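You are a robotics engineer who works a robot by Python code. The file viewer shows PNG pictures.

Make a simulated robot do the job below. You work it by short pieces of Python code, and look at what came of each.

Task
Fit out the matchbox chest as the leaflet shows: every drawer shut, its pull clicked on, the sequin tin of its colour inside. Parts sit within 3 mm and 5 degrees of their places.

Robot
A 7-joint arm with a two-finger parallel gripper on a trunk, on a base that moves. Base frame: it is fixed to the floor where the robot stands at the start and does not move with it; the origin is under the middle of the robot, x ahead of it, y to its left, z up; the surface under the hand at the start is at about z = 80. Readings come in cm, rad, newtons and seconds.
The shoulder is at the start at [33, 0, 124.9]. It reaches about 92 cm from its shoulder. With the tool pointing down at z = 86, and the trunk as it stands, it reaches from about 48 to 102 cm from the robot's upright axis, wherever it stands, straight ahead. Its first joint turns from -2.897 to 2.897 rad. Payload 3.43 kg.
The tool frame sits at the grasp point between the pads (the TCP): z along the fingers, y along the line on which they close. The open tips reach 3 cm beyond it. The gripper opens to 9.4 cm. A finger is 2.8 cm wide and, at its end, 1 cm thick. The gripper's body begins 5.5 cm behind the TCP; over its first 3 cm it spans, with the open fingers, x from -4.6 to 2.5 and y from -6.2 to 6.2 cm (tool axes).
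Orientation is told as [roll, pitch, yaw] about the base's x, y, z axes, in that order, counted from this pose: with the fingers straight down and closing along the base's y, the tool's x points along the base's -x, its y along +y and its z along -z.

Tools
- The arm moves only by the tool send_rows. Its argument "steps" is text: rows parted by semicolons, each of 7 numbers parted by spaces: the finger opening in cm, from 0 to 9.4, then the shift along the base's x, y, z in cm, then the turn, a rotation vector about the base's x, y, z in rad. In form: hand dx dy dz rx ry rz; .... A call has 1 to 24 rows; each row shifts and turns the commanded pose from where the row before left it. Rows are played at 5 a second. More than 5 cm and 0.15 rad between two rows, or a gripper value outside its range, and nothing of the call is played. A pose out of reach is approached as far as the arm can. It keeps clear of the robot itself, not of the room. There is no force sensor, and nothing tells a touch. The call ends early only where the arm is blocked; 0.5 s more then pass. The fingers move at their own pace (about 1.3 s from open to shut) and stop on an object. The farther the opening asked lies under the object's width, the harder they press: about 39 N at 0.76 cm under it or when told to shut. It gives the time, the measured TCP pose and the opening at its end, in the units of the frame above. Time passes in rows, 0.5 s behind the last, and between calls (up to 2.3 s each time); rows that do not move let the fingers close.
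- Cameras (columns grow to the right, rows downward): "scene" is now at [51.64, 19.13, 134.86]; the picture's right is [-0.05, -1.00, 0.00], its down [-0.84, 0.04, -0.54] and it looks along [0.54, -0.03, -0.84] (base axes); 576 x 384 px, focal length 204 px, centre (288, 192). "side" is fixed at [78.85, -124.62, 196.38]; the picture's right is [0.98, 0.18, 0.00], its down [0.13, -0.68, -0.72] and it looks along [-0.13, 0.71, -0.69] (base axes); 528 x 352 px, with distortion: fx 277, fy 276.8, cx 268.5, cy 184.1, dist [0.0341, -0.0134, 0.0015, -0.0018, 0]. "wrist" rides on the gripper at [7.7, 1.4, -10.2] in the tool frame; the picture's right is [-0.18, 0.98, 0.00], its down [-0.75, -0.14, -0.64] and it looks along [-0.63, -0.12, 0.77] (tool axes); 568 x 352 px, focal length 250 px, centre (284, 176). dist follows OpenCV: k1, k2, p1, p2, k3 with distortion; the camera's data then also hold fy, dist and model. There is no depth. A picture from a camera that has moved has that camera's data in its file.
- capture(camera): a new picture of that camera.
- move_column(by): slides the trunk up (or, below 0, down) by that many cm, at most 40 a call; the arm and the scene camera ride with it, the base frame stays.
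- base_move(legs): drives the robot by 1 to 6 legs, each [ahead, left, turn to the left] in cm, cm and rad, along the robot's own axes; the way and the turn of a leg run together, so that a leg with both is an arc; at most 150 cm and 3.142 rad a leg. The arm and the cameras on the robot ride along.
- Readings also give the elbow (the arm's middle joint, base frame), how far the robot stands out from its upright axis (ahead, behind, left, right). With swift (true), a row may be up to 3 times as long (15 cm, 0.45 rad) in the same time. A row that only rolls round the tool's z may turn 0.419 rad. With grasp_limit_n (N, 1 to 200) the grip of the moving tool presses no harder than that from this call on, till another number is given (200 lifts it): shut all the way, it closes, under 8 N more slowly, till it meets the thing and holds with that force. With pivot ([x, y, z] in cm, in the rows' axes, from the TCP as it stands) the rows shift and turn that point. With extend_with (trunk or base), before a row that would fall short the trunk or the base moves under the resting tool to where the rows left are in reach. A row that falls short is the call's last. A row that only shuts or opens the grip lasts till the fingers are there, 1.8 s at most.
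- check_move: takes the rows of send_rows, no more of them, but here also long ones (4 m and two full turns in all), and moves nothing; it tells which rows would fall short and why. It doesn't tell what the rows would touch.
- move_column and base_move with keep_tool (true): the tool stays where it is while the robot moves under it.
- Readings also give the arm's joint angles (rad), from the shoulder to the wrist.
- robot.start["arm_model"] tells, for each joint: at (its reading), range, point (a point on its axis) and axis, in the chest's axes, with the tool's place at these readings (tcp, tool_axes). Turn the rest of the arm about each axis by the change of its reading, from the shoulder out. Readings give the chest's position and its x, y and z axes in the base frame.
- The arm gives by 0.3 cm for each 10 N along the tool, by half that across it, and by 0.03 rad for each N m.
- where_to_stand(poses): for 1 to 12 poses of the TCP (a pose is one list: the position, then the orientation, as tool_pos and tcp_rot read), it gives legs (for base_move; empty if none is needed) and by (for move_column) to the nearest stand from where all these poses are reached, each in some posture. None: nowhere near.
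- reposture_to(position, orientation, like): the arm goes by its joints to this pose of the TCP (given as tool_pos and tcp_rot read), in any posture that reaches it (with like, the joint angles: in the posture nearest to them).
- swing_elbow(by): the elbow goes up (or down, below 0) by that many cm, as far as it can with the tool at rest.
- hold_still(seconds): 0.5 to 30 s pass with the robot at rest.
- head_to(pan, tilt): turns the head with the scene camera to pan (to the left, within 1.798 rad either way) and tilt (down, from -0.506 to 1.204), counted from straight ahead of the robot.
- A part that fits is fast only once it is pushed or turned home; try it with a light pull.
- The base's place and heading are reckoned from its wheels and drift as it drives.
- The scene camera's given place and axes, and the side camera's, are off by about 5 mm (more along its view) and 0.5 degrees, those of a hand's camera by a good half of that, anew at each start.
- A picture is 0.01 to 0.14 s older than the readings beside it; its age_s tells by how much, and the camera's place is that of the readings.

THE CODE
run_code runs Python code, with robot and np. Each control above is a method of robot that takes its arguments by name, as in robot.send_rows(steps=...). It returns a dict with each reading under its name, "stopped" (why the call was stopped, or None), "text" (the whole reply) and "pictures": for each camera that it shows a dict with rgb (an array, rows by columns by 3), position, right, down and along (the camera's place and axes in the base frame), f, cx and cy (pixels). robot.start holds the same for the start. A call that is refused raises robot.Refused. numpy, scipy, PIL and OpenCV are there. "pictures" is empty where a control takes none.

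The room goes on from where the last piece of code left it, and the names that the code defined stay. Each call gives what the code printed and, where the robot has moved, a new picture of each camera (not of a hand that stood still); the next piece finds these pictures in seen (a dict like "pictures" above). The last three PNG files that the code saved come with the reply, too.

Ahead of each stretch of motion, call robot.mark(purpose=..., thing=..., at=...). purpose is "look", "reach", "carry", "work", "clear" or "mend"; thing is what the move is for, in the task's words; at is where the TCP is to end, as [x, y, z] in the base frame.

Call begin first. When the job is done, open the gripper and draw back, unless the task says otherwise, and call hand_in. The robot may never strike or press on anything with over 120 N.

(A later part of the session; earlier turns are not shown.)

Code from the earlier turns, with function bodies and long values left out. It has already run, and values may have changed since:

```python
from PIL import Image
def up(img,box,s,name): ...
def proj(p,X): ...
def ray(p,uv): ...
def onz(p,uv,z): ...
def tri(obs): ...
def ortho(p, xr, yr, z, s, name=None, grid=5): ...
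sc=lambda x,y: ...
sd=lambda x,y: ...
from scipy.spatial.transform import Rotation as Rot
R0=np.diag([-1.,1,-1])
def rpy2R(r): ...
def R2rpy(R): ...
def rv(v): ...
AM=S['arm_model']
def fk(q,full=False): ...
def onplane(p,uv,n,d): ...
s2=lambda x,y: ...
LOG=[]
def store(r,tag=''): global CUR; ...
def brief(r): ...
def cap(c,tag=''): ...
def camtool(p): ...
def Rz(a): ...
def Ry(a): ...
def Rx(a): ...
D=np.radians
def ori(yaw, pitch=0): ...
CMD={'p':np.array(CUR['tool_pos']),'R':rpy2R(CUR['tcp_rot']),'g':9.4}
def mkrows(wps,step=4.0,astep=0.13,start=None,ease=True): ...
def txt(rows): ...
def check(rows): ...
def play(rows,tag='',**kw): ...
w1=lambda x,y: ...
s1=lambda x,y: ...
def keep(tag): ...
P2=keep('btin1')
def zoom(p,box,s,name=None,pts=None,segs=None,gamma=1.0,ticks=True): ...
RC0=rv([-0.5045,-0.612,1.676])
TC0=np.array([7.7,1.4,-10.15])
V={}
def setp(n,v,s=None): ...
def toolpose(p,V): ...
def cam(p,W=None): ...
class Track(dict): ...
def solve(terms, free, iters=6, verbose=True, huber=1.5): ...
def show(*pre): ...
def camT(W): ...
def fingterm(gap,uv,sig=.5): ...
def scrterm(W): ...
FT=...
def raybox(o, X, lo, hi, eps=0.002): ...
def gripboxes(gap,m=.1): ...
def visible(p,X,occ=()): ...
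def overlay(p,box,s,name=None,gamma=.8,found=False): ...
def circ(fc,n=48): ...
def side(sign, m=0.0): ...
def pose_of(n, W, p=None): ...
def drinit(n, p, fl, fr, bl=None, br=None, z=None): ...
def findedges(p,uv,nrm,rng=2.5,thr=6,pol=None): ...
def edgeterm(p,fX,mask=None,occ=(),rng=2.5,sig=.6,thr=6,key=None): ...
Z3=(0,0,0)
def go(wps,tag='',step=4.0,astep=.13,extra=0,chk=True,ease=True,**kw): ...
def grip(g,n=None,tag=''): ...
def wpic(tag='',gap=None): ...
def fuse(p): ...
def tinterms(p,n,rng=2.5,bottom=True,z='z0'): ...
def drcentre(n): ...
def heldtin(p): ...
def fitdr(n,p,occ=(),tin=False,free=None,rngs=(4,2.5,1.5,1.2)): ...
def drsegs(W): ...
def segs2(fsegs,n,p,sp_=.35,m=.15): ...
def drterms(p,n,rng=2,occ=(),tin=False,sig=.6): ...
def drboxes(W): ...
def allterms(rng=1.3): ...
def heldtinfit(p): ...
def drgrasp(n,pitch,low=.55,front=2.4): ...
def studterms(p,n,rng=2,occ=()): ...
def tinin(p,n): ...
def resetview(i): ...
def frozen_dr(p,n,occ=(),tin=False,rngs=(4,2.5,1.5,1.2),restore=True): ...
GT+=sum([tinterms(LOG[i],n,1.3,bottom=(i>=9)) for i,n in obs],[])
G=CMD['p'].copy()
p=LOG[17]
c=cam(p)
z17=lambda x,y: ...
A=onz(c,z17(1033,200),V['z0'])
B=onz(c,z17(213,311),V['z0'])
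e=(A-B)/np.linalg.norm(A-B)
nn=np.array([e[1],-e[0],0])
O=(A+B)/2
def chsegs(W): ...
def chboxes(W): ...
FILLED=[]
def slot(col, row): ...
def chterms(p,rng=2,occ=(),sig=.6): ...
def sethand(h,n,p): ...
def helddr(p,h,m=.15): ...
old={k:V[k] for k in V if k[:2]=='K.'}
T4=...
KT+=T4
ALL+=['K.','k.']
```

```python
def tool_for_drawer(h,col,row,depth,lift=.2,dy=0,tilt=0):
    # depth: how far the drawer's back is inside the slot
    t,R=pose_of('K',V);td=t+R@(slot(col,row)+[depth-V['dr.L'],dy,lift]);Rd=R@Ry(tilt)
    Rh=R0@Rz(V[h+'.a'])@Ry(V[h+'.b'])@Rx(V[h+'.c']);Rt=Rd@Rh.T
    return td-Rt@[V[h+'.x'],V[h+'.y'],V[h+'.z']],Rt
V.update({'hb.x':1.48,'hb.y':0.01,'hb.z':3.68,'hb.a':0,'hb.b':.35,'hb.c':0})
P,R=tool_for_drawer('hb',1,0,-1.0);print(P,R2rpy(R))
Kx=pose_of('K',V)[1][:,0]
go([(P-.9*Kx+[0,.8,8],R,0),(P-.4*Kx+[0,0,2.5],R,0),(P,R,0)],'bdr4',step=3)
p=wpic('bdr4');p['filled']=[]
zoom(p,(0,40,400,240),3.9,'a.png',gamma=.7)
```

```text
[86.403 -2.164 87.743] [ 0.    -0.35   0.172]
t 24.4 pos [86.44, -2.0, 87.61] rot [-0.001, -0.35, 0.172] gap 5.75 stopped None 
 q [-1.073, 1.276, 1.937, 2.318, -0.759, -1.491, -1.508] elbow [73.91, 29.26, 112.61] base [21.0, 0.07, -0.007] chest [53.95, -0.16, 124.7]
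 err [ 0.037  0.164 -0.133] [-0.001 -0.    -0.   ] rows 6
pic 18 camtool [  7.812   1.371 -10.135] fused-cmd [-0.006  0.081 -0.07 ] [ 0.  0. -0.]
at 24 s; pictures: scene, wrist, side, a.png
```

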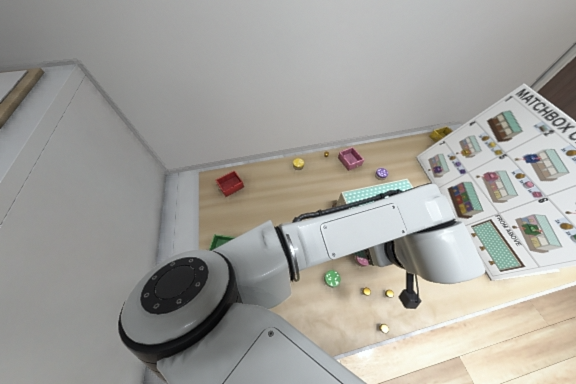

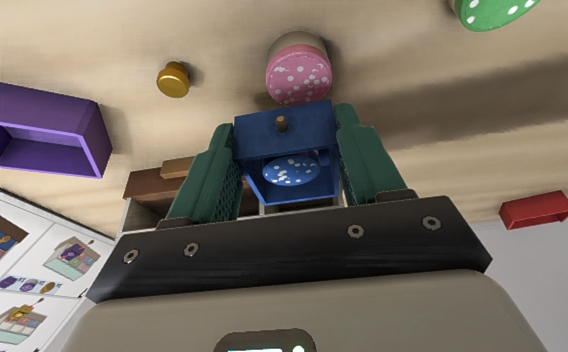

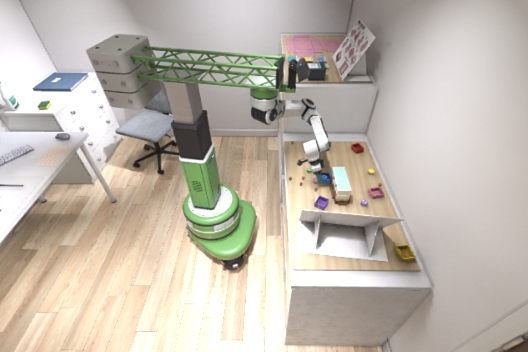

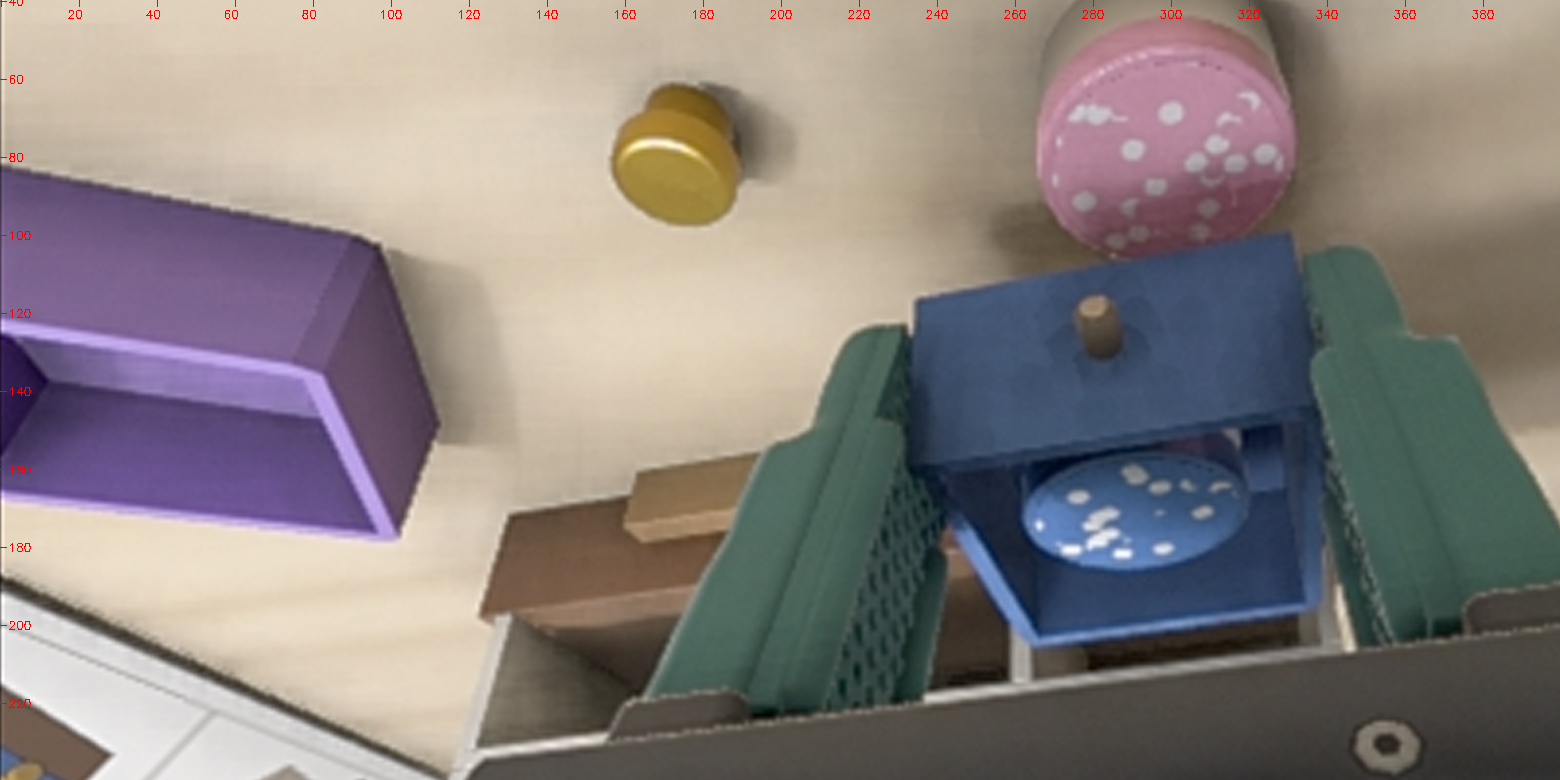

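```python
def locview(p,occ=(),extra=(),rngs=(3,2,1.3)):
    for rng in rngs:
        T=chterms(p,rng,occ)+[e(rng) for e in extra];solve(T,['v%d.'%p['id']],iters=3,verbose=False)
    r=np.concatenate([f(V) for f in T]);print('loc n',len(r),'rms',np.sqrt((r**2).mean()).round(2));show('v%d.'%p['id']);return T
def inslot(p,h,col,row):
    t,R=pose_of('K',V);td,Rd=pose_of(h,V,p);L=V['dr.L']
    for nm,x in(('back',L),('front',0)):print(nm,R.T@(td+Rd@[x,0,0]-t)-slot(col,row))
    print('ang (yaw,pitch,roll deg)',np.degrees(Rot.from_matrix(R.T@Rd).as_euler('ZYX')))
T=locview(p,helddr(p,'hb'))
inslot(p,'hb',1,0)
T2=frozen_dr(p,'Dv',rngs=(3,2,1.5,1.2))+tinterms(p,'tp',1.5)
KT+=T;GT+=T2
solve(GT+FT+KT,ALL,iters=3);show('c.','z0','K.','k.','v18','dr.','tin.')
inslot(p,'hb',1,0);print(toolpose(p,V)[0]-CMD['p'])
overlay(p,(110,140,360,245),6,'a.png',gamma=.7)
```

```text
loc n 33 rms 0.52
v18.x=-0.023(0.044)  v18.rx=0.000(0.001)  v18.y=-0.015(0.032)  v18.ry=0.000(0.001)  v18.z=-0.022(0.033)  v18.rz=-0.000(0.001)
back [-1.02   0.066  0.104]
front [-7.766  0.071  0.108]
ang (yaw,pitch,roll deg) [-0.046  0.034  0.024]
18 Dv 91 0.49 [np.float64(87.972), np.float64(-21.945), np.float64(1.203), np.float64(80.754)]
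n 2302 rms 0.44 med 0.17
c.x=-0.090(0.039)  c.rx=0.004(0.001)  c.y=-0.005(0.023)  c.ry=0.006(0.001)  c.z=0.018(0.070)  c.rz=0.000(0.001)  c.cx=-0.528(0.254)  c.cy=-0.550(0.275)
z0=80.743(0.067)
K.x=94.982(0.057)  K.y=-7.081(0.045)  K.a=0.172(0.002)
k.hb=2.850(0.022)  k.p=6.336(0.016)  k.tw=0.452(0.013)  k.rp=3.748(0.019)  k.ts=0.362(0.028)  k.D=7.236(0.048)  k.pw=10.200(0.038)  k.top=10.348(0.035)  k.xp=0.000(0.000)
v18.x=-0.005(0.037)  v18.rx=-0.000(0.001)  v18.y=-0.006(0.035)  v18.ry=-0.001(0.001)  v18.z=-0.052(0.033)  v18.rz=-0.000(0.001)
dr.L=6.748(0.020)  dr.W=5.770(0.018)  dr.H=2.960(0.013)  dr.t=0.299(0.005)  dr.tf=0.287(0.010)  dr.fl=0.380(0.017)  dr.Wf=5.800(0.400)  dr.Hf=3.178(0.017)  dr.ls=0.685(0.042)  dr.zs=1.593(0.029)  dr.rs=0.251(0.019)  dr.rt=0.287(0.017)
tin.R=1.853(0.007)  tin.H=1.946(0.037)  tin.hl=0.681(0.027)  tin.Rb=1.873(0.019)
back [-0.989  0.057  0.064]
front [-7.738  0.06   0.063]
ang (yaw,pitch,roll deg) [-0.027 -0.01  -0.011]
[-0.011  0.074 -0.122]
at 24 s; pictures: a.png
```

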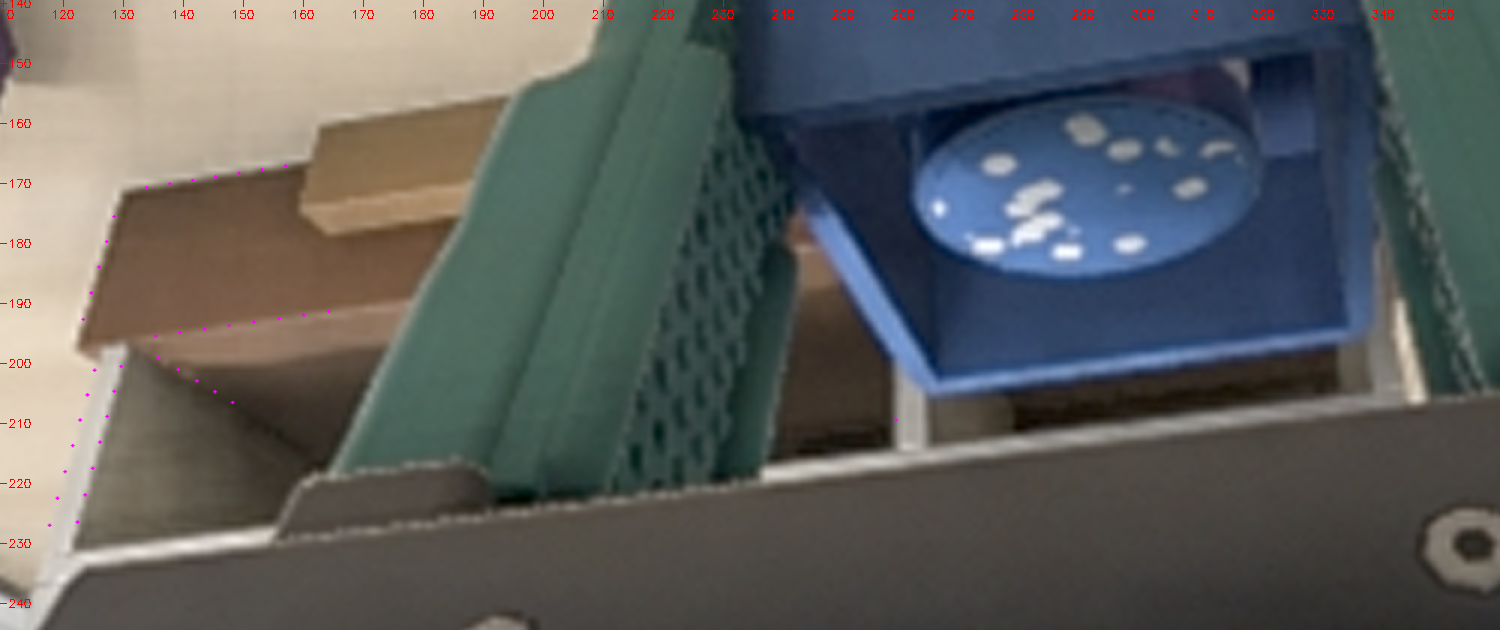

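```python
def gripboxes(gap,m=.08):
    h=gap/2;B=[]
    for s in(1,-1):
        for (x,y0,y1,z0,z1) in[(1.4,0,1.05,0,3),(1.5,-.0,1.6,-6,.55),(1.65,-.2,.3,-6,.3),(2.0,1.,1.9,-6,-4.6)]:
            ys=sorted([s*(h+y0-m),s*(h+y1+m)]);B.append(([-x-m,ys[0],z0],[x+m,ys[1],z1+m]))
    return B
T=locview(p,helddr(p,'hb',.08),rngs=(1.5,1.3));inslot(p,'hb',1,0)
def corr(p):  # commanded minus seen pose of the tool
    t,R=toolpose(p,V);return p['cmd'][0]-t,p['cmd'][1]@R.T
dP,dR=corr(p);print(dP,Rot.from_matrix(dR).as_rotvec())
P1_,R=tool_for_drawer('hb',1,0,-.3);P2_,_=tool_for_drawer('hb',1,0,4.0,lift=.15)
robot.mark(purpose='carry',thing='blue drawer',at=list(P2_))
go([(P1_+dP,dR@R,0),(P2_+dP,dR@R,0)],'bdr5',step=.8)
p=wpic('bdr5');p['filled']=[]
T=locview(p,helddr(p,'hb',.08));inslot(p,'hb',1,0)
overlay(p,(60,80,380,245),5,'a.png',gamma=.7)
```

```text
loc n 47 rms 0.43
v18.x=-0.015(0.042)  v18.rx=-0.000(0.001)  v18.y=-0.003(0.028)  v18.ry=0.000(0.001)  v18.z=-0.033(0.023)  v18.rz=0.000(0.001)
back [-1.     0.063  0.078]
front [-7.749  0.066  0.082]
ang (yaw,pitch,roll deg) [-0.025  0.031  0.002]
[ 0.02  -0.078  0.103] [ 0.    -0.001  0.   ]
t 26.3 pos [91.48, -1.53, 87.85] rot [0.0, -0.35, 0.172] gap 5.75 stopped None 
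 q [-1.04, 1.293, 1.881, 2.169, -0.82, -1.417, -1.405] elbow [74.99, 28.69, 113.65] base [21.0, 0.07, -0.007] chest [53.87, -0.1, 124.92]
 err [ 0.141 -0.156  0.039] [-0.     0.001 -0.   ] rows 8
pic 19 camtool [  7.814   1.524 -10.144] fused-cmd [ 0.037 -0.041  0.012] [0.001 0.003 0.   ]
loc n 104 rms 0.73
v19.x=-0.118(0.026)  v19.rx=-0.001(0.001)  v19.y=0.065(0.014)  v19.ry=0.000(0.001)  v19.z=-0.044(0.022)  v19.rz=0.001(0.001)
back [ 3.922 -0.031  0.207]
front [-2.827 -0.044  0.222]
ang (yaw,pitch,roll deg) [ 0.11   0.13  -0.008]
at 26 s; pictures: scene, wrist, side, a.png
```

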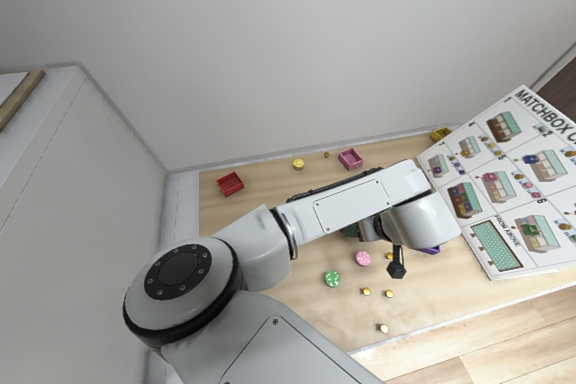

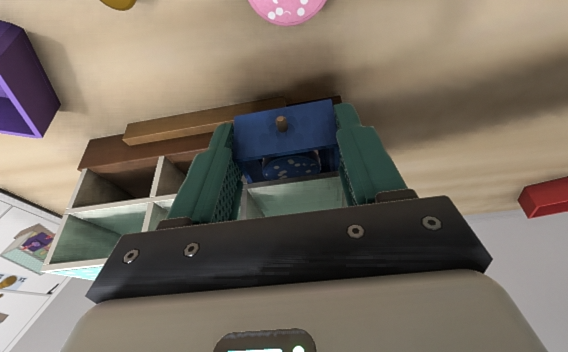

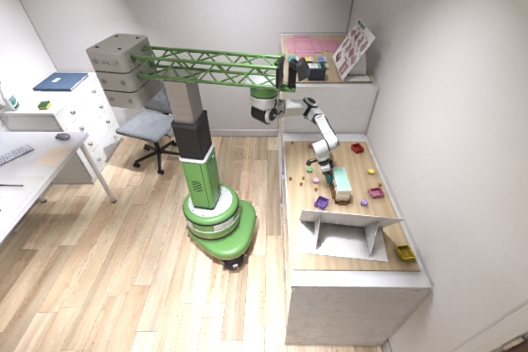

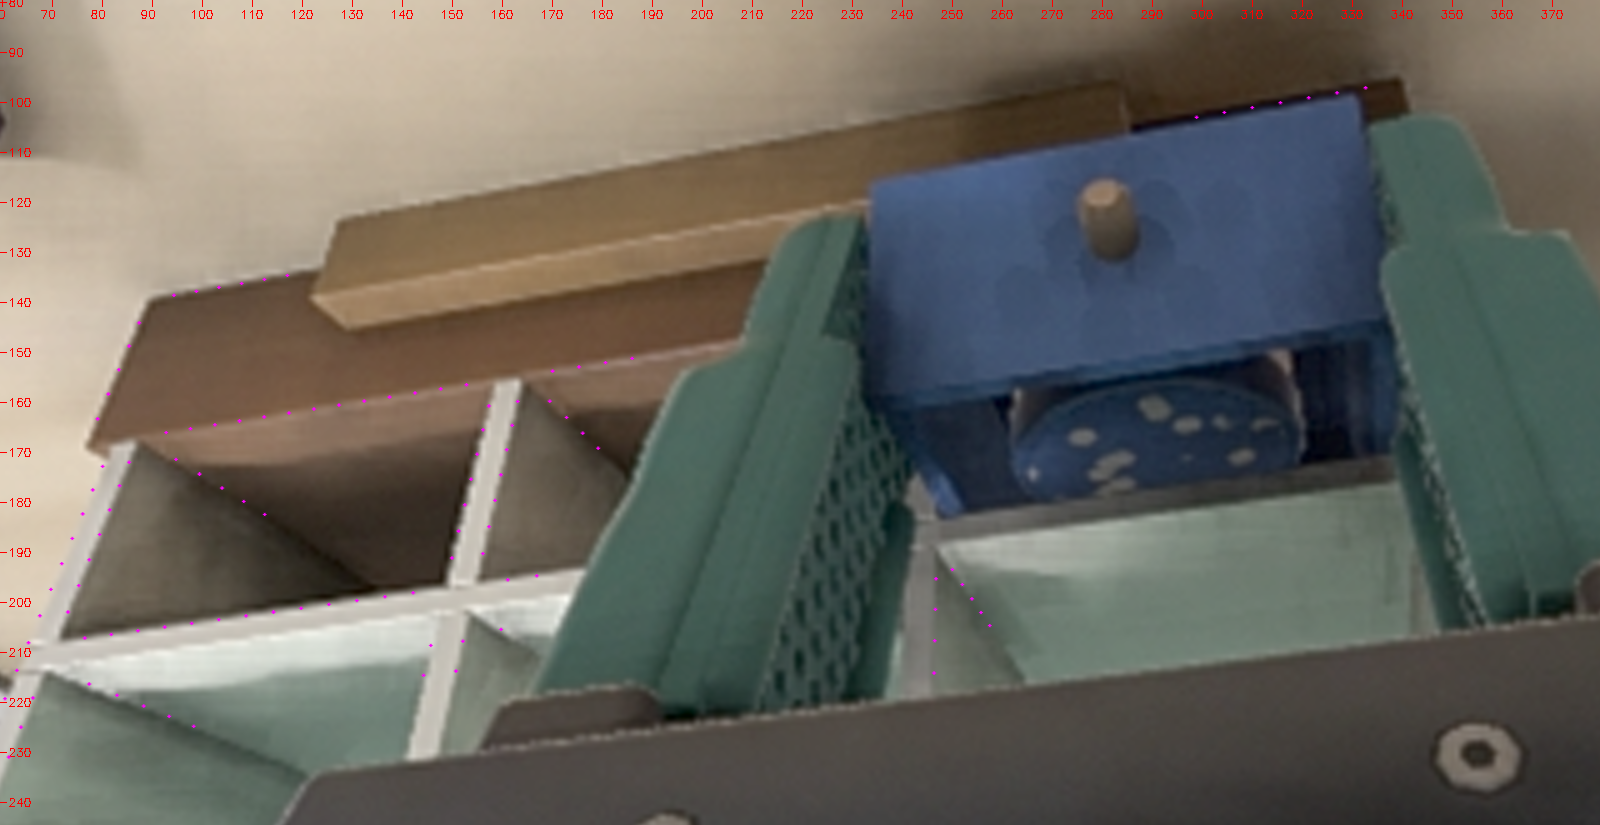

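```python
def row(dp=(0,0,0),g=None,R=None,frm=None):
    f=frm or CMD;R=f['R'] if R is None else R
    return dict(g=f['g'] if g is None else g,dp=np.array(dp,float),dr=Rot.from_matrix(R@f['R'].T).as_rotvec(),p=f['p']+np.array(dp,float),R=R)
def chain(specs,frm=None):
    out=[];f=frm or CMD
    for dp,g in specs:f=row(dp,g,None,f);out.append(f)
    return out
def shut(depth,tag):
    # depth: how far the drawer is in now; the leading finger corner stands 2.47 behind its front
    Kx=pose_of('K',V)[1][:,0];back=2.47+.45;fw=.45+V['dr.L']-depth
    robot.mark(purpose='work',thing=tag+' drawer',at=list(CMD['p']+Kx*(fw-back)))
    dz=np.array([0,0,-.15])
    rows=chain([((0,0,0),6.5),(-Kx*back*.3,6.5),(-Kx*back*.45+dz,6.5),(-Kx*back*.25,6.5),((0,0,0),3.3)]+[(Kx*fw*w,3.3) for w in(.15,.2,.22,.2,.15,.08)])
    return play(rows,tag+'shut')
shut(3.92,'blue')
p=wpic('bshut');p['filled']=[(1,0)];FILLED.append((1,0))
zoom(p,(60,60,380,245),5,'a.png',gamma=.7)
```

```text
t 31.3 pos [91.7, -1.48, 87.83] rot [0.0, -0.346, 0.171] gap 3.34 stopped None 
 q [-1.038, 1.29, 1.876, 2.155, -0.826, -1.414, -1.395] elbow [75.31, 28.41, 113.46] base [20.99, 0.07, -0.007] chest [53.86, -0.11, 124.94]
 err [ 0.008 -0.167  0.169] [-0.001  0.004 -0.001] rows 11
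pic 20 camtool [  7.771   1.455 -10.051] fused-cmd [-0.005 -0.063  0.071] [-0.001  0.006 -0.   ]
at 31 s; pictures: scene, wrist, side, a.png
```

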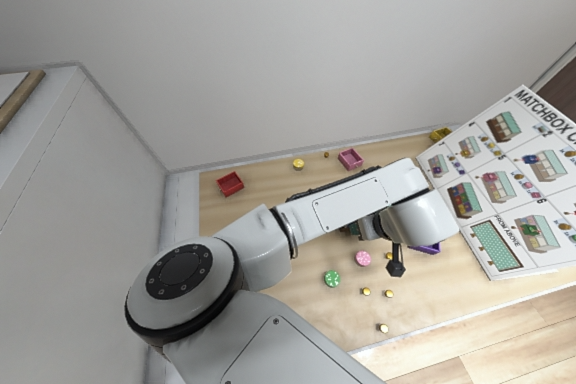

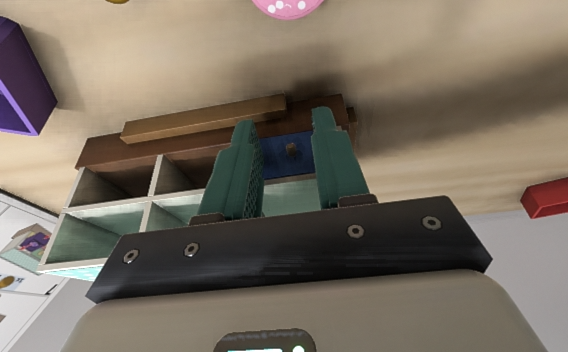

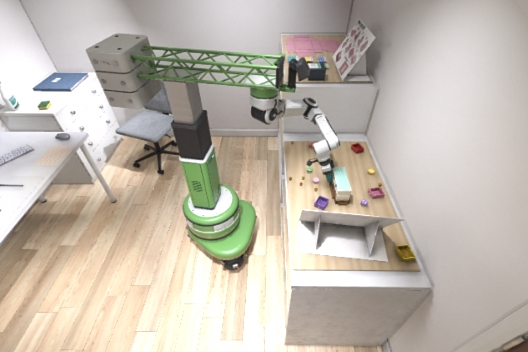

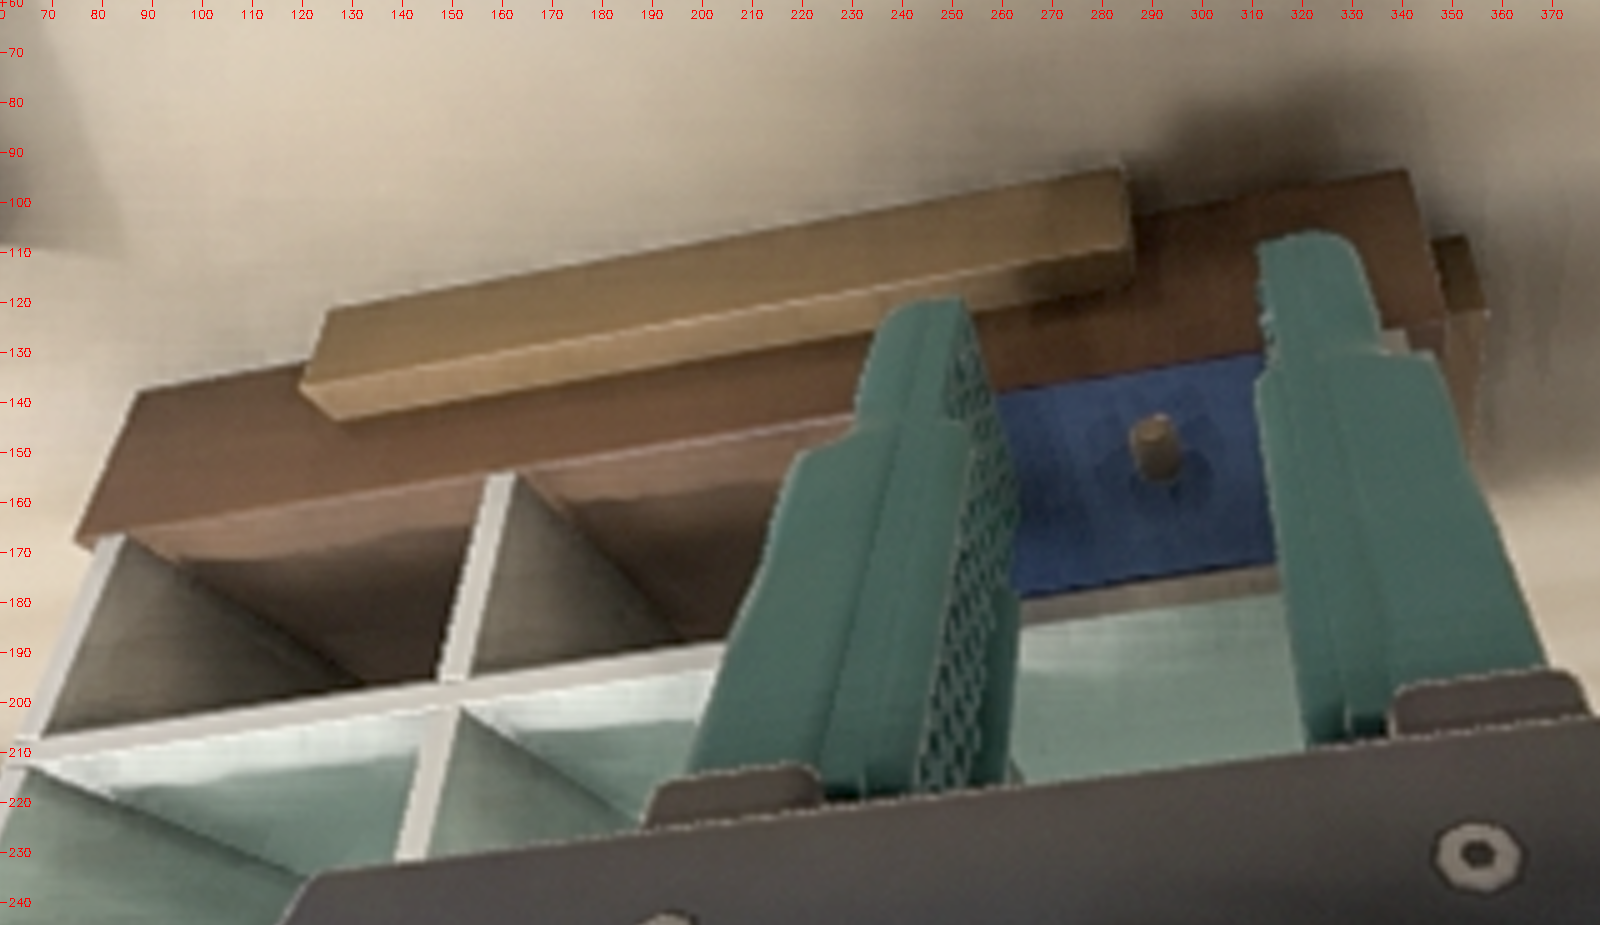

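```python
p=LOG[20];KT+=locview(p)
p19=LOG[19];KT+=chterms(p19,1.3,helddr(p19,'hb',.25))
for n,v,s in[('rn',.62,.2),('hn',1.15,.3),('rh',.9,.2),('H',1.9,.4)]:setp('pu.'+n,v,s)
def pullterms(p,n,rng=2,occ=()):
    def fc(zf,rf):
        def g(W):
            t,R=pose_of(n,W,p);return t+R@[0,0,zf(W)],rf(W),R
        return circ(g,40)
    def m(sign,mg,hide=False):
        def f(X,c):
            t,R=pose_of(n,V,p);a=R[:,2];e=X-X.mean(0);d=c['position']-X;dp=d-np.outer(d@a,a)
            ok=sign*(e*dp).sum(1)/np.linalg.norm(e,axis=1)/np.linalg.norm(dp,axis=1)>mg
            if hide:
                for z in(V['pu.hn'],V['pu.H']):
                    q=X+d*(z/(d@a))[:,None]-(t+a*z);ok&=np.linalg.norm(q,axis=1)>V['pu.rh']+.08
            return ok
        return f
    return [edgeterm(p,fc(lambda W:W['pu.H'],lambda W:W['pu.rh']),m(-1,.1),occ,rng=rng,key=n+'a'),
            edgeterm(p,fc(lambda W:W['pu.hn'],lambda W:W['pu.rh']),m(1,.05),occ,rng=rng,key=n+'b'),
            edgeterm(p,fc(lambda W:0,lambda W:W['pu.rn']),m(1,.1,True),occ,rng=rng,key=n+'c')]
def pullinit(n,p,uv):
    X=onz(cam(p),uv,V['z0']+V['pu.H']);setp(n+'.x',X[0]);setp(n+'.y',X[1]);setp(n+'.a',0,1e-4)
pullinit('PA',LOG[10],(117.5,109.5));pullinit('PC',LOG[10],(136,203.5));pullinit('PD',LOG[18],(173,86));pullinit('PB',LOG[4],(132.5,29));pullinit('PE',LOG[1],(367.5,55.5))
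pobs=[(10,'PA'),(9,'PA'),(1,'PA'),(10,'PC'),(9,'PC'),(4,'PC'),(1,'PC'),(18,'PD'),(4,'PD'),(4,'PB'),(9,'PB'),(1,'PE')]
for rng in(4,3,2,1.3):
    PT=sum([pullterms(LOG[i],n,rng) for i,n in pobs],[]);solve(PT,['P','pu.'],iters=3)
ALL+=['P','pu.']
solve(GT+FT+KT+PT,ALL,iters=3);show('c.','z0','K.','k.','pu.','P')
Image.fromarray(np.hstack([overlay(LOG[10],(95,78,155,130),10),overlay(LOG[10],(110,170,165,222),10),overlay(LOG[18],(150,53,200,105),10)])).save('a.png')
```

```text
loc n 116 rms 0.45
v20.x=-0.067(0.029)  v20.rx=0.000(0.001)  v20.y=-0.032(0.018)  v20.ry=-0.000(0.001)  v20.z=-0.034(0.019)  v20.rz=0.000(0.001)
n 642 rms 2.65 med 1.51
n 648 rms 2.03 med 1.27
n 630 rms 1.56 med 0.92
n 589 rms 1.06 med 0.49
n 3104 rms 0.6 med 0.21
c.x=-0.072(0.038)  c.rx=0.004(0.001)  c.y=-0.008(0.021)  c.ry=0.006(0.001)  c.z=-0.006(0.068)  c.rz=0.000(0.001)  c.cx=-0.583(0.249)  c.cy=-0.536(0.266)
z0=80.764(0.064)
K.x=94.995(0.052)  K.y=-7.091(0.034)  K.a=0.172(0.002)
k.hb=2.860(0.015)  k.p=6.328(0.015)  k.tw=0.433(0.009)  k.rp=3.766(0.013)  k.ts=0.387(0.013)  k.D=7.210(0.046)  k.pw=10.199(0.031)  k.top=10.377(0.031)  k.xp=0.000(0.000)
pu.rn=0.583(0.011)  pu.hn=0.979(0.025)  pu.rh=0.853(0.006)  pu.H=1.547(0.024)
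PA.x=69.935(0.053)  PA.y=-1.631(0.040)  PA.a=-0.000(0.000)  PC.x=76.645(0.052)  PC.y=-5.107(0.040)  PC.a=0.000(0.000)  PD.x=85.573(0.054)  PD.y=-8.399(0.038)  PD.a=-0.000(0.000)  PB.x=77.448(0.050)  PB.y=0.181(0.035)  PB.a=0.000(0.000)  PE.x=66.887(0.060)  PE.y=35.896(0.052)  PE.a=-0.000(0.000)
at 31 s; pictures: a.png
```

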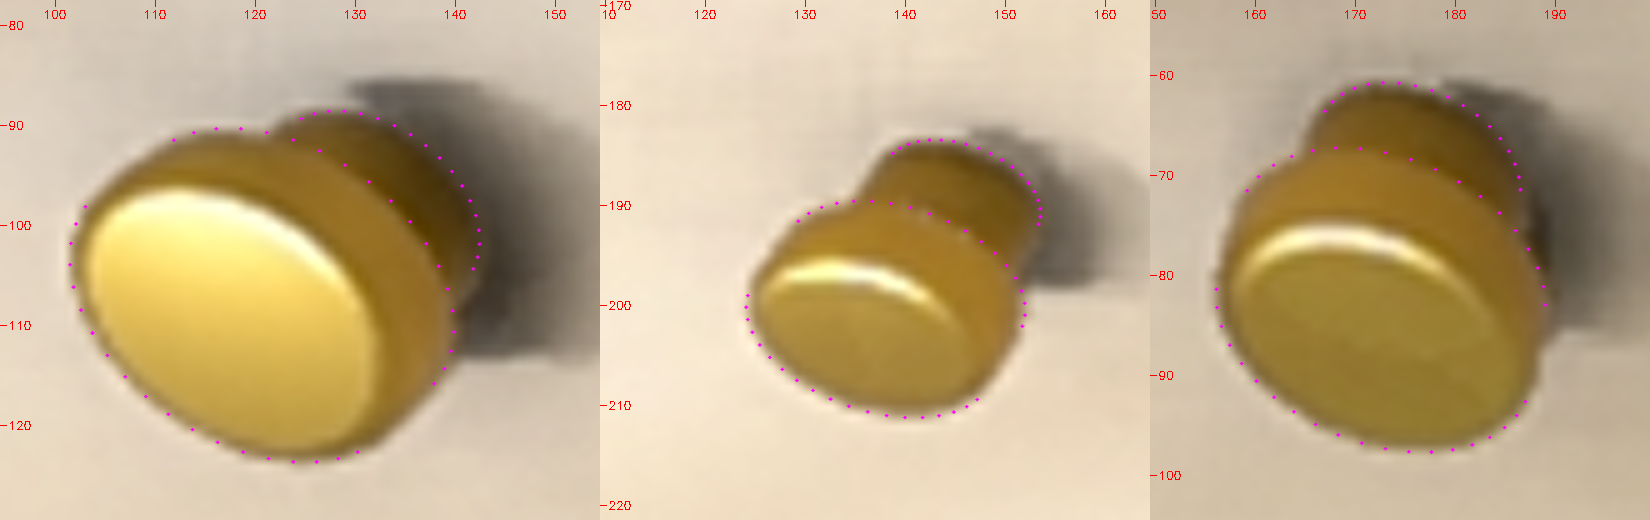

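```python
TH=D(9.87);U=np.array([np.cos(TH),np.sin(TH),0]);VV=np.array([-np.sin(TH),np.cos(TH),0]);ZZ=np.array([0,0,1.])
RT=np.stack([U,VV,ZZ],1)
def uv_(X):return np.asarray(X)@RT
QL=np.array(AM['range'])
def ikstep(q,sh,p,R):
    q=np.array(q,float)
    for it in range(40):
        T,Rt,pts,ax=fk(q,True);e=np.r_[(p-sh-T)/30,Rot.from_matrix(R@Rt.T).as_rotvec()]
        if np.linalg.norm(e)<3e-4:break
        J=np.vstack([np.cross(ax,T-pts).T/30,ax.T]);w=np.ones(7)
        for k in range(3):
            Jw=J*w;dq=w*(Jw.T@np.linalg.solve(Jw@Jw.T+1e-4*np.eye(6),e))
            bad=((q+dq<QL[:,0]+.02)&(dq<0))|((q+dq>QL[:,1]-.02)&(dq>0))
            if not (bad&(w>0)).any():break
            w[bad]=0
        q=np.clip(q+dq*min(1,.3/np.abs(dq).max()),QL[:,0],QL[:,1])
    return q,np.linalg.norm(e)
def boxpts(lo,hi,sp_=.8):
    g=[np.linspace(a,b,max(2,int((b-a)/sp_)+2)) for a,b in zip(lo,hi)];X=np.stack(np.meshgrid(*g,indexing='ij'),-1).reshape(-1,3)
    return X[((X==lo)|(X==hi)).any(1)]
CAMB=boxpts(np.array([-1.7,-1.7,-3.2]),np.array([1.7,1.7,.3]))@RC0.T+TC0
BODY=np.vstack([boxpts(np.array([-4.6,-5.4,-8.6]),np.array([2.5,5.4,-5.5]),1.2),boxpts(np.array([-4.8,-5.4,-11.5]),np.array([3.,5.4,-8.6]),1.5)])
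def handpts(g):
    h=g/2;F=[]
    for s in(1,-1):
        for x,y0,y1,z0,z1 in[(1.4,0,1.,.4,3),(1.6,-.0,1.55,-5.5,.5),(2.4,0,1.6,-8,-5)]:
            ys=sorted([s*(h+y0),s*(h+y1)]);F.append(boxpts(np.array([-x,ys[0],z0]),np.array([x,ys[1],z1])))
    return np.vstack(F)
def sdbox(X,t,R,lo,hi):
    Y=(X-t)@R;q=np.maximum(np.array(lo)-Y,Y-np.array(hi));return np.linalg.norm(np.maximum(q,0),axis=1)+np.minimum(q.max(1),0)
OFF=np.zeros(3)   # shift of the room's fixed things in the reckoned frame
LF0=np.array([78.9,-31.8,80.7]);LF1=np.array([119.6,-28.9,80.7]);LFT=np.array([120.4,-43.2,106.1])
GONE=set()
def obstacles():
    z0=V['z0'];t,R=pose_of('K',V);O={}
    O['chest']=(t,R,[-.0,-9.8,0],[7.3,9.8,10.4]);O['plinth']=(t,R,[-1.2,-11.3,0],[9,11.3,1.2])
    for (col,rw) in PULLED:O['pull%d%d'%(col,rw)]=(t+R@(slot(col,rw)+[0,0,1.6]),R,[-2.1,-.9,-.9],[0,.9,.9])
    O['desk']=(OFF,RT,[64.5,-90,0],[130,41,z0]);O['wall']=(OFF,RT,[126,-200,0],[140,200,250]);O['cabinet']=(OFF,RT,[62,39.5,0],[130,100,119])
    e1=(LF1-LF0)/np.linalg.norm(LF1-LF0);e2=LFT-LF1;e2-=e1*(e2@e1);h=np.linalg.norm(e2);e2/=h
    O['leaflet']=(LF0+OFF,np.stack([e1,e2,np.cross(e1,e2)],1),[-.5,0,-.3],[np.linalg.norm(LF1-LF0)+.5,h+.5,.3])
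    for k in V:
        n=k[:-2]
        if k.endswith('.x') and n not in GONE:
            if n[0]=='D' and len(n)==2:O[n]=(*pose_of(n,V),[-.8,-2.9,0],[6.8,2.9,3.2])
            if n[0]=='P' and len(n)==2:O[n]=(np.array([V[k],V[n+'.y'],z0]),np.eye(3),[-.85,-.85,0],[.85,.85,2])
            if n[0]=='t' and len(n)==2 and n!='ti':O[n]=(np.array([V[k],V[n+'.y'],z0]),np.eye(3),[-1.7,-1.7,0],[1.7,1.7,2])
    return O
PULLED=[]
def sim(rows,q=None,sh=None,held=None,skip=(),verbose=True):
    q=np.array(CUR['joint angles'] if q is None else q);sh=np.array(CUR['chest position'] if sh is None else sh);O={k:v for k,v in obstacles().items() if k not in skip}
    best={};worst=0;Q=[]
    for i,r in enumerate(rows):
        q,e=ikstep(q,sh,r['p'],r['R']);worst=max(worst,e);Q.append(q);T,Rt,pts,ax=fk(q,True);pts=pts+sh
        w=r['p']-20.5*r['R'][:,2];lin=lambda a,b:a+np.linspace(0,1,8)[:,None]*(b-a)
        parts={'fingers':(r['p']+handpts(max(r['g'],r.get('gap',0)))@r['R'].T,0),'body':(r['p']+BODY@r['R'].T,0),'cam':(r['p']+CAMB@r['R'].T,0),
               'wrist':(lin(r['p']-13.5*r['R'][:,2],w-1.5*r['R'][:,2]),4.6),'fore':(np.vstack([lin(pts[4],pts[5]),lin(pts[3],pts[4])]),4.8),'upper':(lin(pts[2],pts[3]),6.5)}
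        if held is not None:parts['held']=(r['p']+held@r['R'].T,0)
        for pn,(X,rad) in parts.items():
            for on,o in O.items():
                d=sdbox(X,*o).min()-rad
                if d<best.get((pn,on),(99,))[0]:best[(pn,on)]=(d,i)
    Q=np.array(Q)
    if verbose:
        print('ik err %.4f'%worst,'q end',q.round(2),'min margin',np.minimum(Q-QL[:,0],QL[:,1]-Q).min(0).round(2),'elbow',pts[3].round(0))
        print('  ',', '.join('%s/%s %.1f@%d'%(*k,*v) for k,v in sorted(best.items(),key=lambda kv:kv[1][0])[:9] if v[0]<4),'| rows',len(rows))
    return q
GONE|={'Db','tb'}
X=onz(cam(LOG[12]),(23,203),82.7);setp('tv.x',X[0]);setp('tv.y',X[1]);X=onz(cam(LOG[4]),w1(969,813),82.7);setp('ty.x',X[0]);setp('ty.y',X[1]);pullinit('PF',LOG[4],w1(827,868))
drinit('Dp',P2['scene'],np.array([1043,178])/7+[200,140]-.5,np.array([1145,138])/7+[200,140]-.5,np.array([970,100])/7+[200,140]-.5,np.array([1066,58])/7+[200,140]-.5)
show('tv.','ty.','PF','Dp')
GAM=45
def pullgrasp(n,yaw,gam=None,low=.6):
    a=D(gam or GAM);R=ori(yaw,-np.degrees(a));corner=np.array([V[n+'.x'],V[n+'.y'],V['z0']+low])
    return corner-R@[-1.4,0,3],R
def pullins(col,rw,dist,hp=None):
    t,R=pose_of('K',V);Rt=R@ori(0,90-GAM);return t+R@(slot(col,rw)+[-dist-.6,0,V['dr.zs']])-Rt@[-1.4,0,3],Rt
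Kx=pose_of('K',V)[1][:,0]
for n in('PD','PA','PB','PC'):
  for yaw in(-80,10,55,100):
    G,RG=pullgrasp(n,yaw);I,RI=pullins(1,0,3)
    r1=mkrows([(CMD['p']-3.5*Kx+[0,0,2],None,3.3),(G+[0,0,7],RG,3.3),(G,RG,3.3)])
    r2=mkrows([(G+[0,0,6],RG,1.8),(I+[0,0,2],RI,1.8),(I,RI,1.8)],start=r1[-1])
    print(n,yaw);q=sim(r1,skip=[n]);sim(r2,q,skip=[n])
```

```text
1.4 ] elbow [ 68.  24. 101.]
   body/chest -2.5@14, wrist/chest -1.1@14, fingers/desk 0.6@14, fingers/chest 1.2@13, fingers/tp 1.9@14, body/tp 2.4@14, body/plinth 3.1@14, fore/chest 3.2@14, fingers/Dv 3.2@14 | rows 15
ik err 0.0000 q end [-1.01  1.25  2.18  2.44 -0.13 -1.62 -1.77] min margin [1.7  0.89 0.38 0.08 1.15 0.36 1.23] elbow [ 75.  27. 111.]
   body/chest -1.2@0, fingers/tp 1.2@16, fingers/chest 1.4@0, wrist/chest 1.5@0, fingers/desk 2.5@16, cam/PC 3.5@16, cam/PA 4.0@16, fingers/plinth 4.0@16 | rows 17
PD 100
ik err 0.0001 q end [-1.72  0.69  1.97  1.98 -1.3  -1.23 -2.06] min margin [1.14 0.87 0.6  0.29 1.52 0.51 0.78] elbow [54. 23. 95.]
   fingers/desk 0.6@18, fingers/chest 2.3@0, body/tp 2.3@18, body/PB 2.5@18, fingers/tp 2.6@18, body/chest 3.9@14 | rows 19
ik err 0.0000 q end [-1.01  1.25  2.18  2.44 -0.12 -1.62 -1.77] min margin [1.17 0.9  0.38 0.08 1.53 0.36 0.8 ] elbow [ 75.  28. 111.]
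   fingers/tp 1.2@19, fingers/desk 2.5@19, cam/PC 3.5@19, fingers/chest 3.6@17, body/chest 3.7@3, cam/PA 4.0@19, fingers/plinth 4.0@19 | rows 20
PA -80
ik err 0.0000 q end [-0.36  1.28  2.29  2.09 -1.33 -1.83 -0.55] min margin [1.81 0.74 0.28 0.2  1.41 0.11 1.56] elbow [ 87.  10. 112.]
   fingers/desk 0.6@18, fingers/chest 2.1@0, fingers/PC 2.5@18, fingers/tp 3.5@0, body/PC 3.7@18, fingers/PB 3.8@18 | rows 19
ik err 0.0000 q end [-1.06  1.2   2.17  2.45 -0.11 -1.61 -1.7 ] min margin [1.8  0.72 0.32 0.08 1.42 0.11 1.3 ] elbow [ 73.  28. 110.]
   fingers/tp 1.2@19, fingers/desk 2.5@19, cam/PC 3.5@19, fingers/chest 3.6@18, fingers/PD 3.7@19, fingers/PC 3.9@8, fingers/plinth 4.0@19 | rows 20
PA 10
ik err 0.0000 q end [-1.18  1.12  2.14  1.93 -1.63 -1.63 -1.06] min margin [1.67 0.86 0.43 0.27 1.13 0.33 1.54] elbow [ 69.  29. 107.]
   fingers/desk 0.6@12, fingers/chest 2.0@0, body/PB 2.3@12, fingers/PC 2.6@12, body/PC 2.7@12, body/tg 3.3@12, fingers/tp 3.6@0, fingers/PB 3.6@12 | rows 13
ik err 0.0000 q end [-1.04  1.22  2.17  2.45 -0.11 -1.61 -1.73] min margin [1.67 0.86 0.39 0.08 1.14 0.33 1.28] elbow [ 74.  28. 110.]
   fingers/tp 1.2@15, fingers/desk 2.5@15, cam/PC 3.5@15, fingers/chest 3.6@14, fingers/PD 3.7@15, fingers/plinth 4.0@15 | rows 16
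PA 55
ik err 0.0001 q end [-1.7   1.04  2.19  2.03 -1.6  -1.42 -1.4 ] min margin [1.17 0.87 0.38 0.22 1.17 0.5  1.43] elbow [ 53.  31. 104.]
   fingers/desk 0.6@14, fingers/chest 2.0@0, body/PB 2.7@14, fingers/PB 2.7@14, fingers/PC 3.2@14, fingers/tp 3.6@0 | rows 15
ik err 0.0000 q end [-1.05  1.22  2.17  2.45 -0.11 -1.61 -1.72] min margin [1.17 0.93 0.4  0.08 1.18 0.37 1.28] elbow [ 73.  28. 110.]
   fingers/tp 1.2@16, fingers/desk 2.5@16, cam/PC 3.5@16, fingers/chest 3.6@15, fingers/PD 3.7@16, fingers/PB 3.9@9, fingers/plinth 4.0@16 | rows 17
PA 100
ik err 0.0001 q end [-2.25  1.04  2.38  2.21 -1.44 -1.11 -1.77] min margin [0.61 0.87 0.19 0.1  1.37 0.5  1.09] elbow [ 37.  25. 104.]
   fingers/desk 0.6@18, fingers/chest 2.1@0, fingers/PC 3.2@18, fingers/tp 3.5@0, fingers/PB 3.8@18 | rows 19
ik err 0.0000 q end [-1.09  1.18  2.16  2.45 -0.1  -1.61 -1.67] min margin [0.62 0.96 0.24 0.05 1.38 0.37 1.06] elbow [ 72.  28. 109.]
   fingers/tp 1.2@19, fingers/desk 2.5@19, cam/PC 3.5@19, fingers/chest 3.6@18, fingers/PD 3.7@19, fingers/PB 3.9@10, fingers/plinth 4.0@19 | rows 20
PB -80
ik err 0.0000 q end [-0.43  1.39  2.26  1.96 -1.32 -1.79 -0.3 ] min margin [1.81 0.66 0.31 0.28 1.43 0.15 1.56] elbow [ 88.  12. 116.]
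   fingers/desk 0.6@18, fingers/PC 1.7@18, fingers/chest 2.2@0, body/PD 2.5@18, fingers/tp 2.6@18, body/PC 3.2@18, fingers/tg 3.7@18, fingers/PA 3.8@18 | rows 19
ik err 0.0000 q end [-1.08  1.19  2.16  2.45 -0.1  -1.61 -1.67] min margin [1.78 0.66 0.35 0.08 1.44 0.16 1.33] elbow [ 72.  28. 109.]
   fingers/tp 1.2@19, fingers/desk 2.5@19, cam/PC 3.5@19, fingers/chest 3.6@18, fingers/PD 3.7@19, fingers/PC 3.8@0, cam/PA 4.0@19, fingers/plinth 4.0@19 | rows 20
PB 10
ik err 0.0000 q end [-1.07  1.15  2.03  1.7  -1.71 -1.69 -0.92] min margin [1.74 0.85 0.54 0.29 1.06 0.27 1.55] elbow [ 73.  27. 108.]
   fingers/desk 0.6@12, wrist/chest 1.3@12, fingers/PC 1.6@12, fingers/chest 2.2@0, body/tp 2.3@12, fingers/tg 2.6@12, fingers/tp 2.7@12, fore/chest 3.0@12, body/tg 3.1@12 | rows 13
ik err 0.0001 q end [-1.04  1.23  2.17  2.45 -0.12 -1.61 -1.73] min margin [1.73 0.84 0.39 0.08 1.07 0.27 1.27] elbow [ 74.  28. 110.]
   fingers/tp 1.2@15, fingers/desk 2.5@15, fingers/PC 2.6@0, wrist/chest 3.3@0, body/chest 3.5@0, cam/PC 3.5@15, fingers/chest 3.6@14, fingers/PD 3.7@15, cam/PA 4.0@15 | rows 16
PB 55
ik err 0.0000 q end [-1.52  1.01  2.01  1.83 -1.68 -1.49 -1.34] min margin [1.34 0.87 0.55 0.28 1.09 0.47 1.51] elbow [ 59.  30. 104.]
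   fingers/desk 0.6@14, fingers/PC 1.7@14, fingers/chest 2.1@0, fingers/tp 2.2@14, body/tg 2.3@14, fingers/tg 3.1@14, fingers/PA 3.5@14, body/tp 4.0@14 | rows 15
ik err 0.0000 q end [-1.04  1.22  2.17  2.45 -0.12 -1.61 -1.73] min margin [1.34 0.92 0.39 0.08 1.1  0.36 1.27] elbow [ 74.  28. 110.]
   fingers/tp 1.2@16, fingers/desk 2.5@16, cam/PC 3.5@16, fingers/chest 3.6@15, fingers/PC 3.6@0, fingers/PD 3.7@16, cam/PA 4.0@16, fingers/plinth 4.0@16 | rows 17
PB 100
ik err 0.0001 q end [-2.07  0.9   2.16  2.06 -1.47 -1.21 -1.81] min margin [0.8  0.87 0.41 0.23 1.33 0.51 1.04] elbow [ 43.  26. 100.]
   fingers/desk 0.6@18, fingers/chest 2.2@0, fingers/PC 2.2@18, body/tg 2.3@18, fingers/tg 2.7@18, fingers/tp 3.1@18, fingers/PA 3.8@18 | rows 19
ik err 0.0000 q end [-1.06  1.21  2.17  2.45 -0.11 -1.61 -1.7 ] min margin [0.81 0.94 0.4  0.08 1.34 0.37 1.05] elbow [ 73.  28. 110.]
   fingers/tp 1.2@19, fingers/desk 2.5@19, cam/PC 3.5@19, fingers/chest 3.6@18, fingers/PD 3.7@19, fingers/PC 4.0@0, cam/PA 4.0@19, fingers/plinth 4.0@19 | rows 20
PC -80
ik err 0.0000 q end [-0.3   1.32  2.19  1.9  -1.37 -1.84 -0.36] min margin [1.81 0.73 0.38 0.28 1.38 0.1  1.56] elbow [ 89.   8. 114.]
   fingers/desk 0.6@18, fingers/chest 2.2@0, fingers/PB 2.2@18, fingers/PA 3.2@18, fingers/tp 3.5@0 | rows 19
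ik err 0.0000 q end [-1.06  1.21  2.17  2.45 -0.11 -1.61 -1.7 ] min margin [1.8  0.71 0.4  0.08 1.39 0.1  1.3 ] elbow [ 73.  28. 110.]
   fingers/tp 1.2@19, fingers/desk 2.5@19, fingers/chest 3.6@18, fingers/PD 3.7@19, fingers/PB 4.0@0, cam/PA 4.0@19, fingers/plinth 4.0@19 | rows 20
PC 10
ik err 0.0000 q end [-0.98  1.08  1.99  1.73 -1.69 -1.68 -1.05] min margin [1.81 0.86 0.58 0.29 1.08 0.28 1.54] elbow [ 74.  25. 106.]
   fingers/desk 0.6@12, fingers/PB 1.0@12, fingers/chest 2.1@0, body/tp 2.3@12, body/PD 2.3@12, wrist/chest 2.4@12, fore/chest 3.3@12, fingers/PA 3.5@12, fingers/tp 3.5@0 | rows 13
ik err 0.0001 q end [-1.03  1.23  2.18  2.44 -0.12 -1.62 -1.75] min margin [1.82 0.86 0.39 0.08 1.09 0.28 1.26] elbow [ 74.  28. 111.]
   fingers/tp 1.2@15, fingers/desk 2.5@15, fingers/PB 2.6@0, fingers/chest 3.6@14, fingers/PD 3.7@15, cam/PA 4.0@15, fingers/plinth 4.0@15 | rows 16
PC 55
ik err 0.0000 q end [-1.48  0.93  2.02  1.89 -1.61 -1.46 -1.48] min margin [1.39 0.87 0.55 0.28 1.17 0.49 1.39] elbow [ 60.  28. 102.]
   fingers/desk 0.6@14, fingers/PB 1.4@14, fingers/chest 2.1@0, body/tp 2.3@14, fingers/tp 3.2@14, body/PB 3.3@14, body/tg 3.4@14, fingers/PA 3.7@14 | rows 15
ik err 0.0000 q end [-1.03  1.23  2.18  2.44 -0.12 -1.62 -1.74] min margin [1.39 0.91 0.39 0.08 1.18 0.36 1.26] elbow [ 74.  28. 111.]
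   fingers/tp 1.2@16, fingers/desk 2.5@16, fingers/PB 3.6@0, fingers/chest 3.6@15, fingers/PD 3.7@16, cam/PA 4.0@16, fingers/plinth 4.0@16 | rows 17
PC 100
ik err 0.0001 q end [-2.04  0.86  2.24  2.15 -1.35 -1.16 -1.95] min margin [0.82 0.87 0.33 0.21 1.46 0.5  0.89] elbow [44. 25. 99.]
   fingers/desk 0.6@18, fingers/PB 1.7@18, fingers/chest 2.2@0, fingers/PA 2.5@18, body/PB 3.2@18, body/tg 3.3@18, fingers/tp 3.5@0, body/PA 3.7@18 | rows 19
ik err 0.0000 q end [-1.05  1.22  2.17  2.45 -0.11 -1.61 -1.72] min margin [0.84 0.93 0.39 0.08 1.47 0.37 0.9 ] elbow [ 73.  28. 110.]
   fingers/tp 1.2@19, fingers/desk 2.5@19, fingers/chest 3.6@18, fingers/PD 3.7@19, fingers/PB 3.8@0, cam/PA 4.0@19, fingers/plinth 4.0@19 | rows 20
at 31 s; pictures: none, as the robot has not moved
```

```python
G,RG=pullgrasp('PA',10,low=.45)
wps=[(CMD['p']-3.5*Kx+[0,0,1.5],None,3.3),(G+[2,0,7],ori(10,-35),3.3),(G+[0,0,2.5],RG,3.3),(G,RG,3.3)]
sim(mkrows(wps,3.5),skip=['PA'])
robot.mark(purpose='reach',thing='pull for the blue drawer',at=list(G))
go(wps,'bpull1',step=3.5)
p=wpic('bpull1')
def fitpull(p,n,occ=(),rngs=(6,4,2.5,1.5),free=None):
    for rng in rngs:T=pullterms(p,n,rng,occ);solve(T,free or[n+'.'],iters=3,verbose=False)
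    r=np.concatenate([f(V) for f in T]);print(n,len(r),np.sqrt((r**2).mean()).round(2));show(n+'.');return T
show('PA.');T=fitpull(p,'PA')
overlay(p,(220,90,370,210),9,'a.png',gamma=.7)
```

```text
ik err 0.0001 q end [-1.18  1.12  2.14  1.92 -1.63 -1.62 -1.06] min margin [1.68 0.86 0.43 0.28 1.2  0.37 1.54] elbow [ 69.  29. 107.]
   fingers/desk 0.5@11, fingers/chest 1.9@0, body/PB 2.2@11, fingers/PC 2.5@11, body/PC 2.6@11, body/tg 3.2@11, fingers/tp 3.3@0, fingers/PB 3.5@11 | rows 12
t 34.1 pos [71.02, -1.46, 84.46] rot [-0.005, 0.786, 0.173] gap 3.34 stopped None 
 q [-1.182, 1.122, 2.136, 1.93, -1.632, -1.627, -1.068] elbow [69.26, 28.8, 107.03] base [21.0, 0.07, -0.007] chest [53.97, -0.01, 124.75]
 err [-0.029 -0.025  0.135] [-0.004 -0.     0.002] rows 12
pic 21 camtool [  7.636   1.479 -10.121] fused-cmd [-0.006  0.017  0.059] [-0.002  0.001  0.002]
PA.x=69.935(0.053)  PA.y=-1.631(0.040)  PA.a=-0.000(0.000)
PA 39 1.08
PA.x=69.831(0.009)  PA.y=-1.675(0.009)  PA.a=0.000(0.000)
at 34 s; pictures: scene, wrist, side, a.png
```

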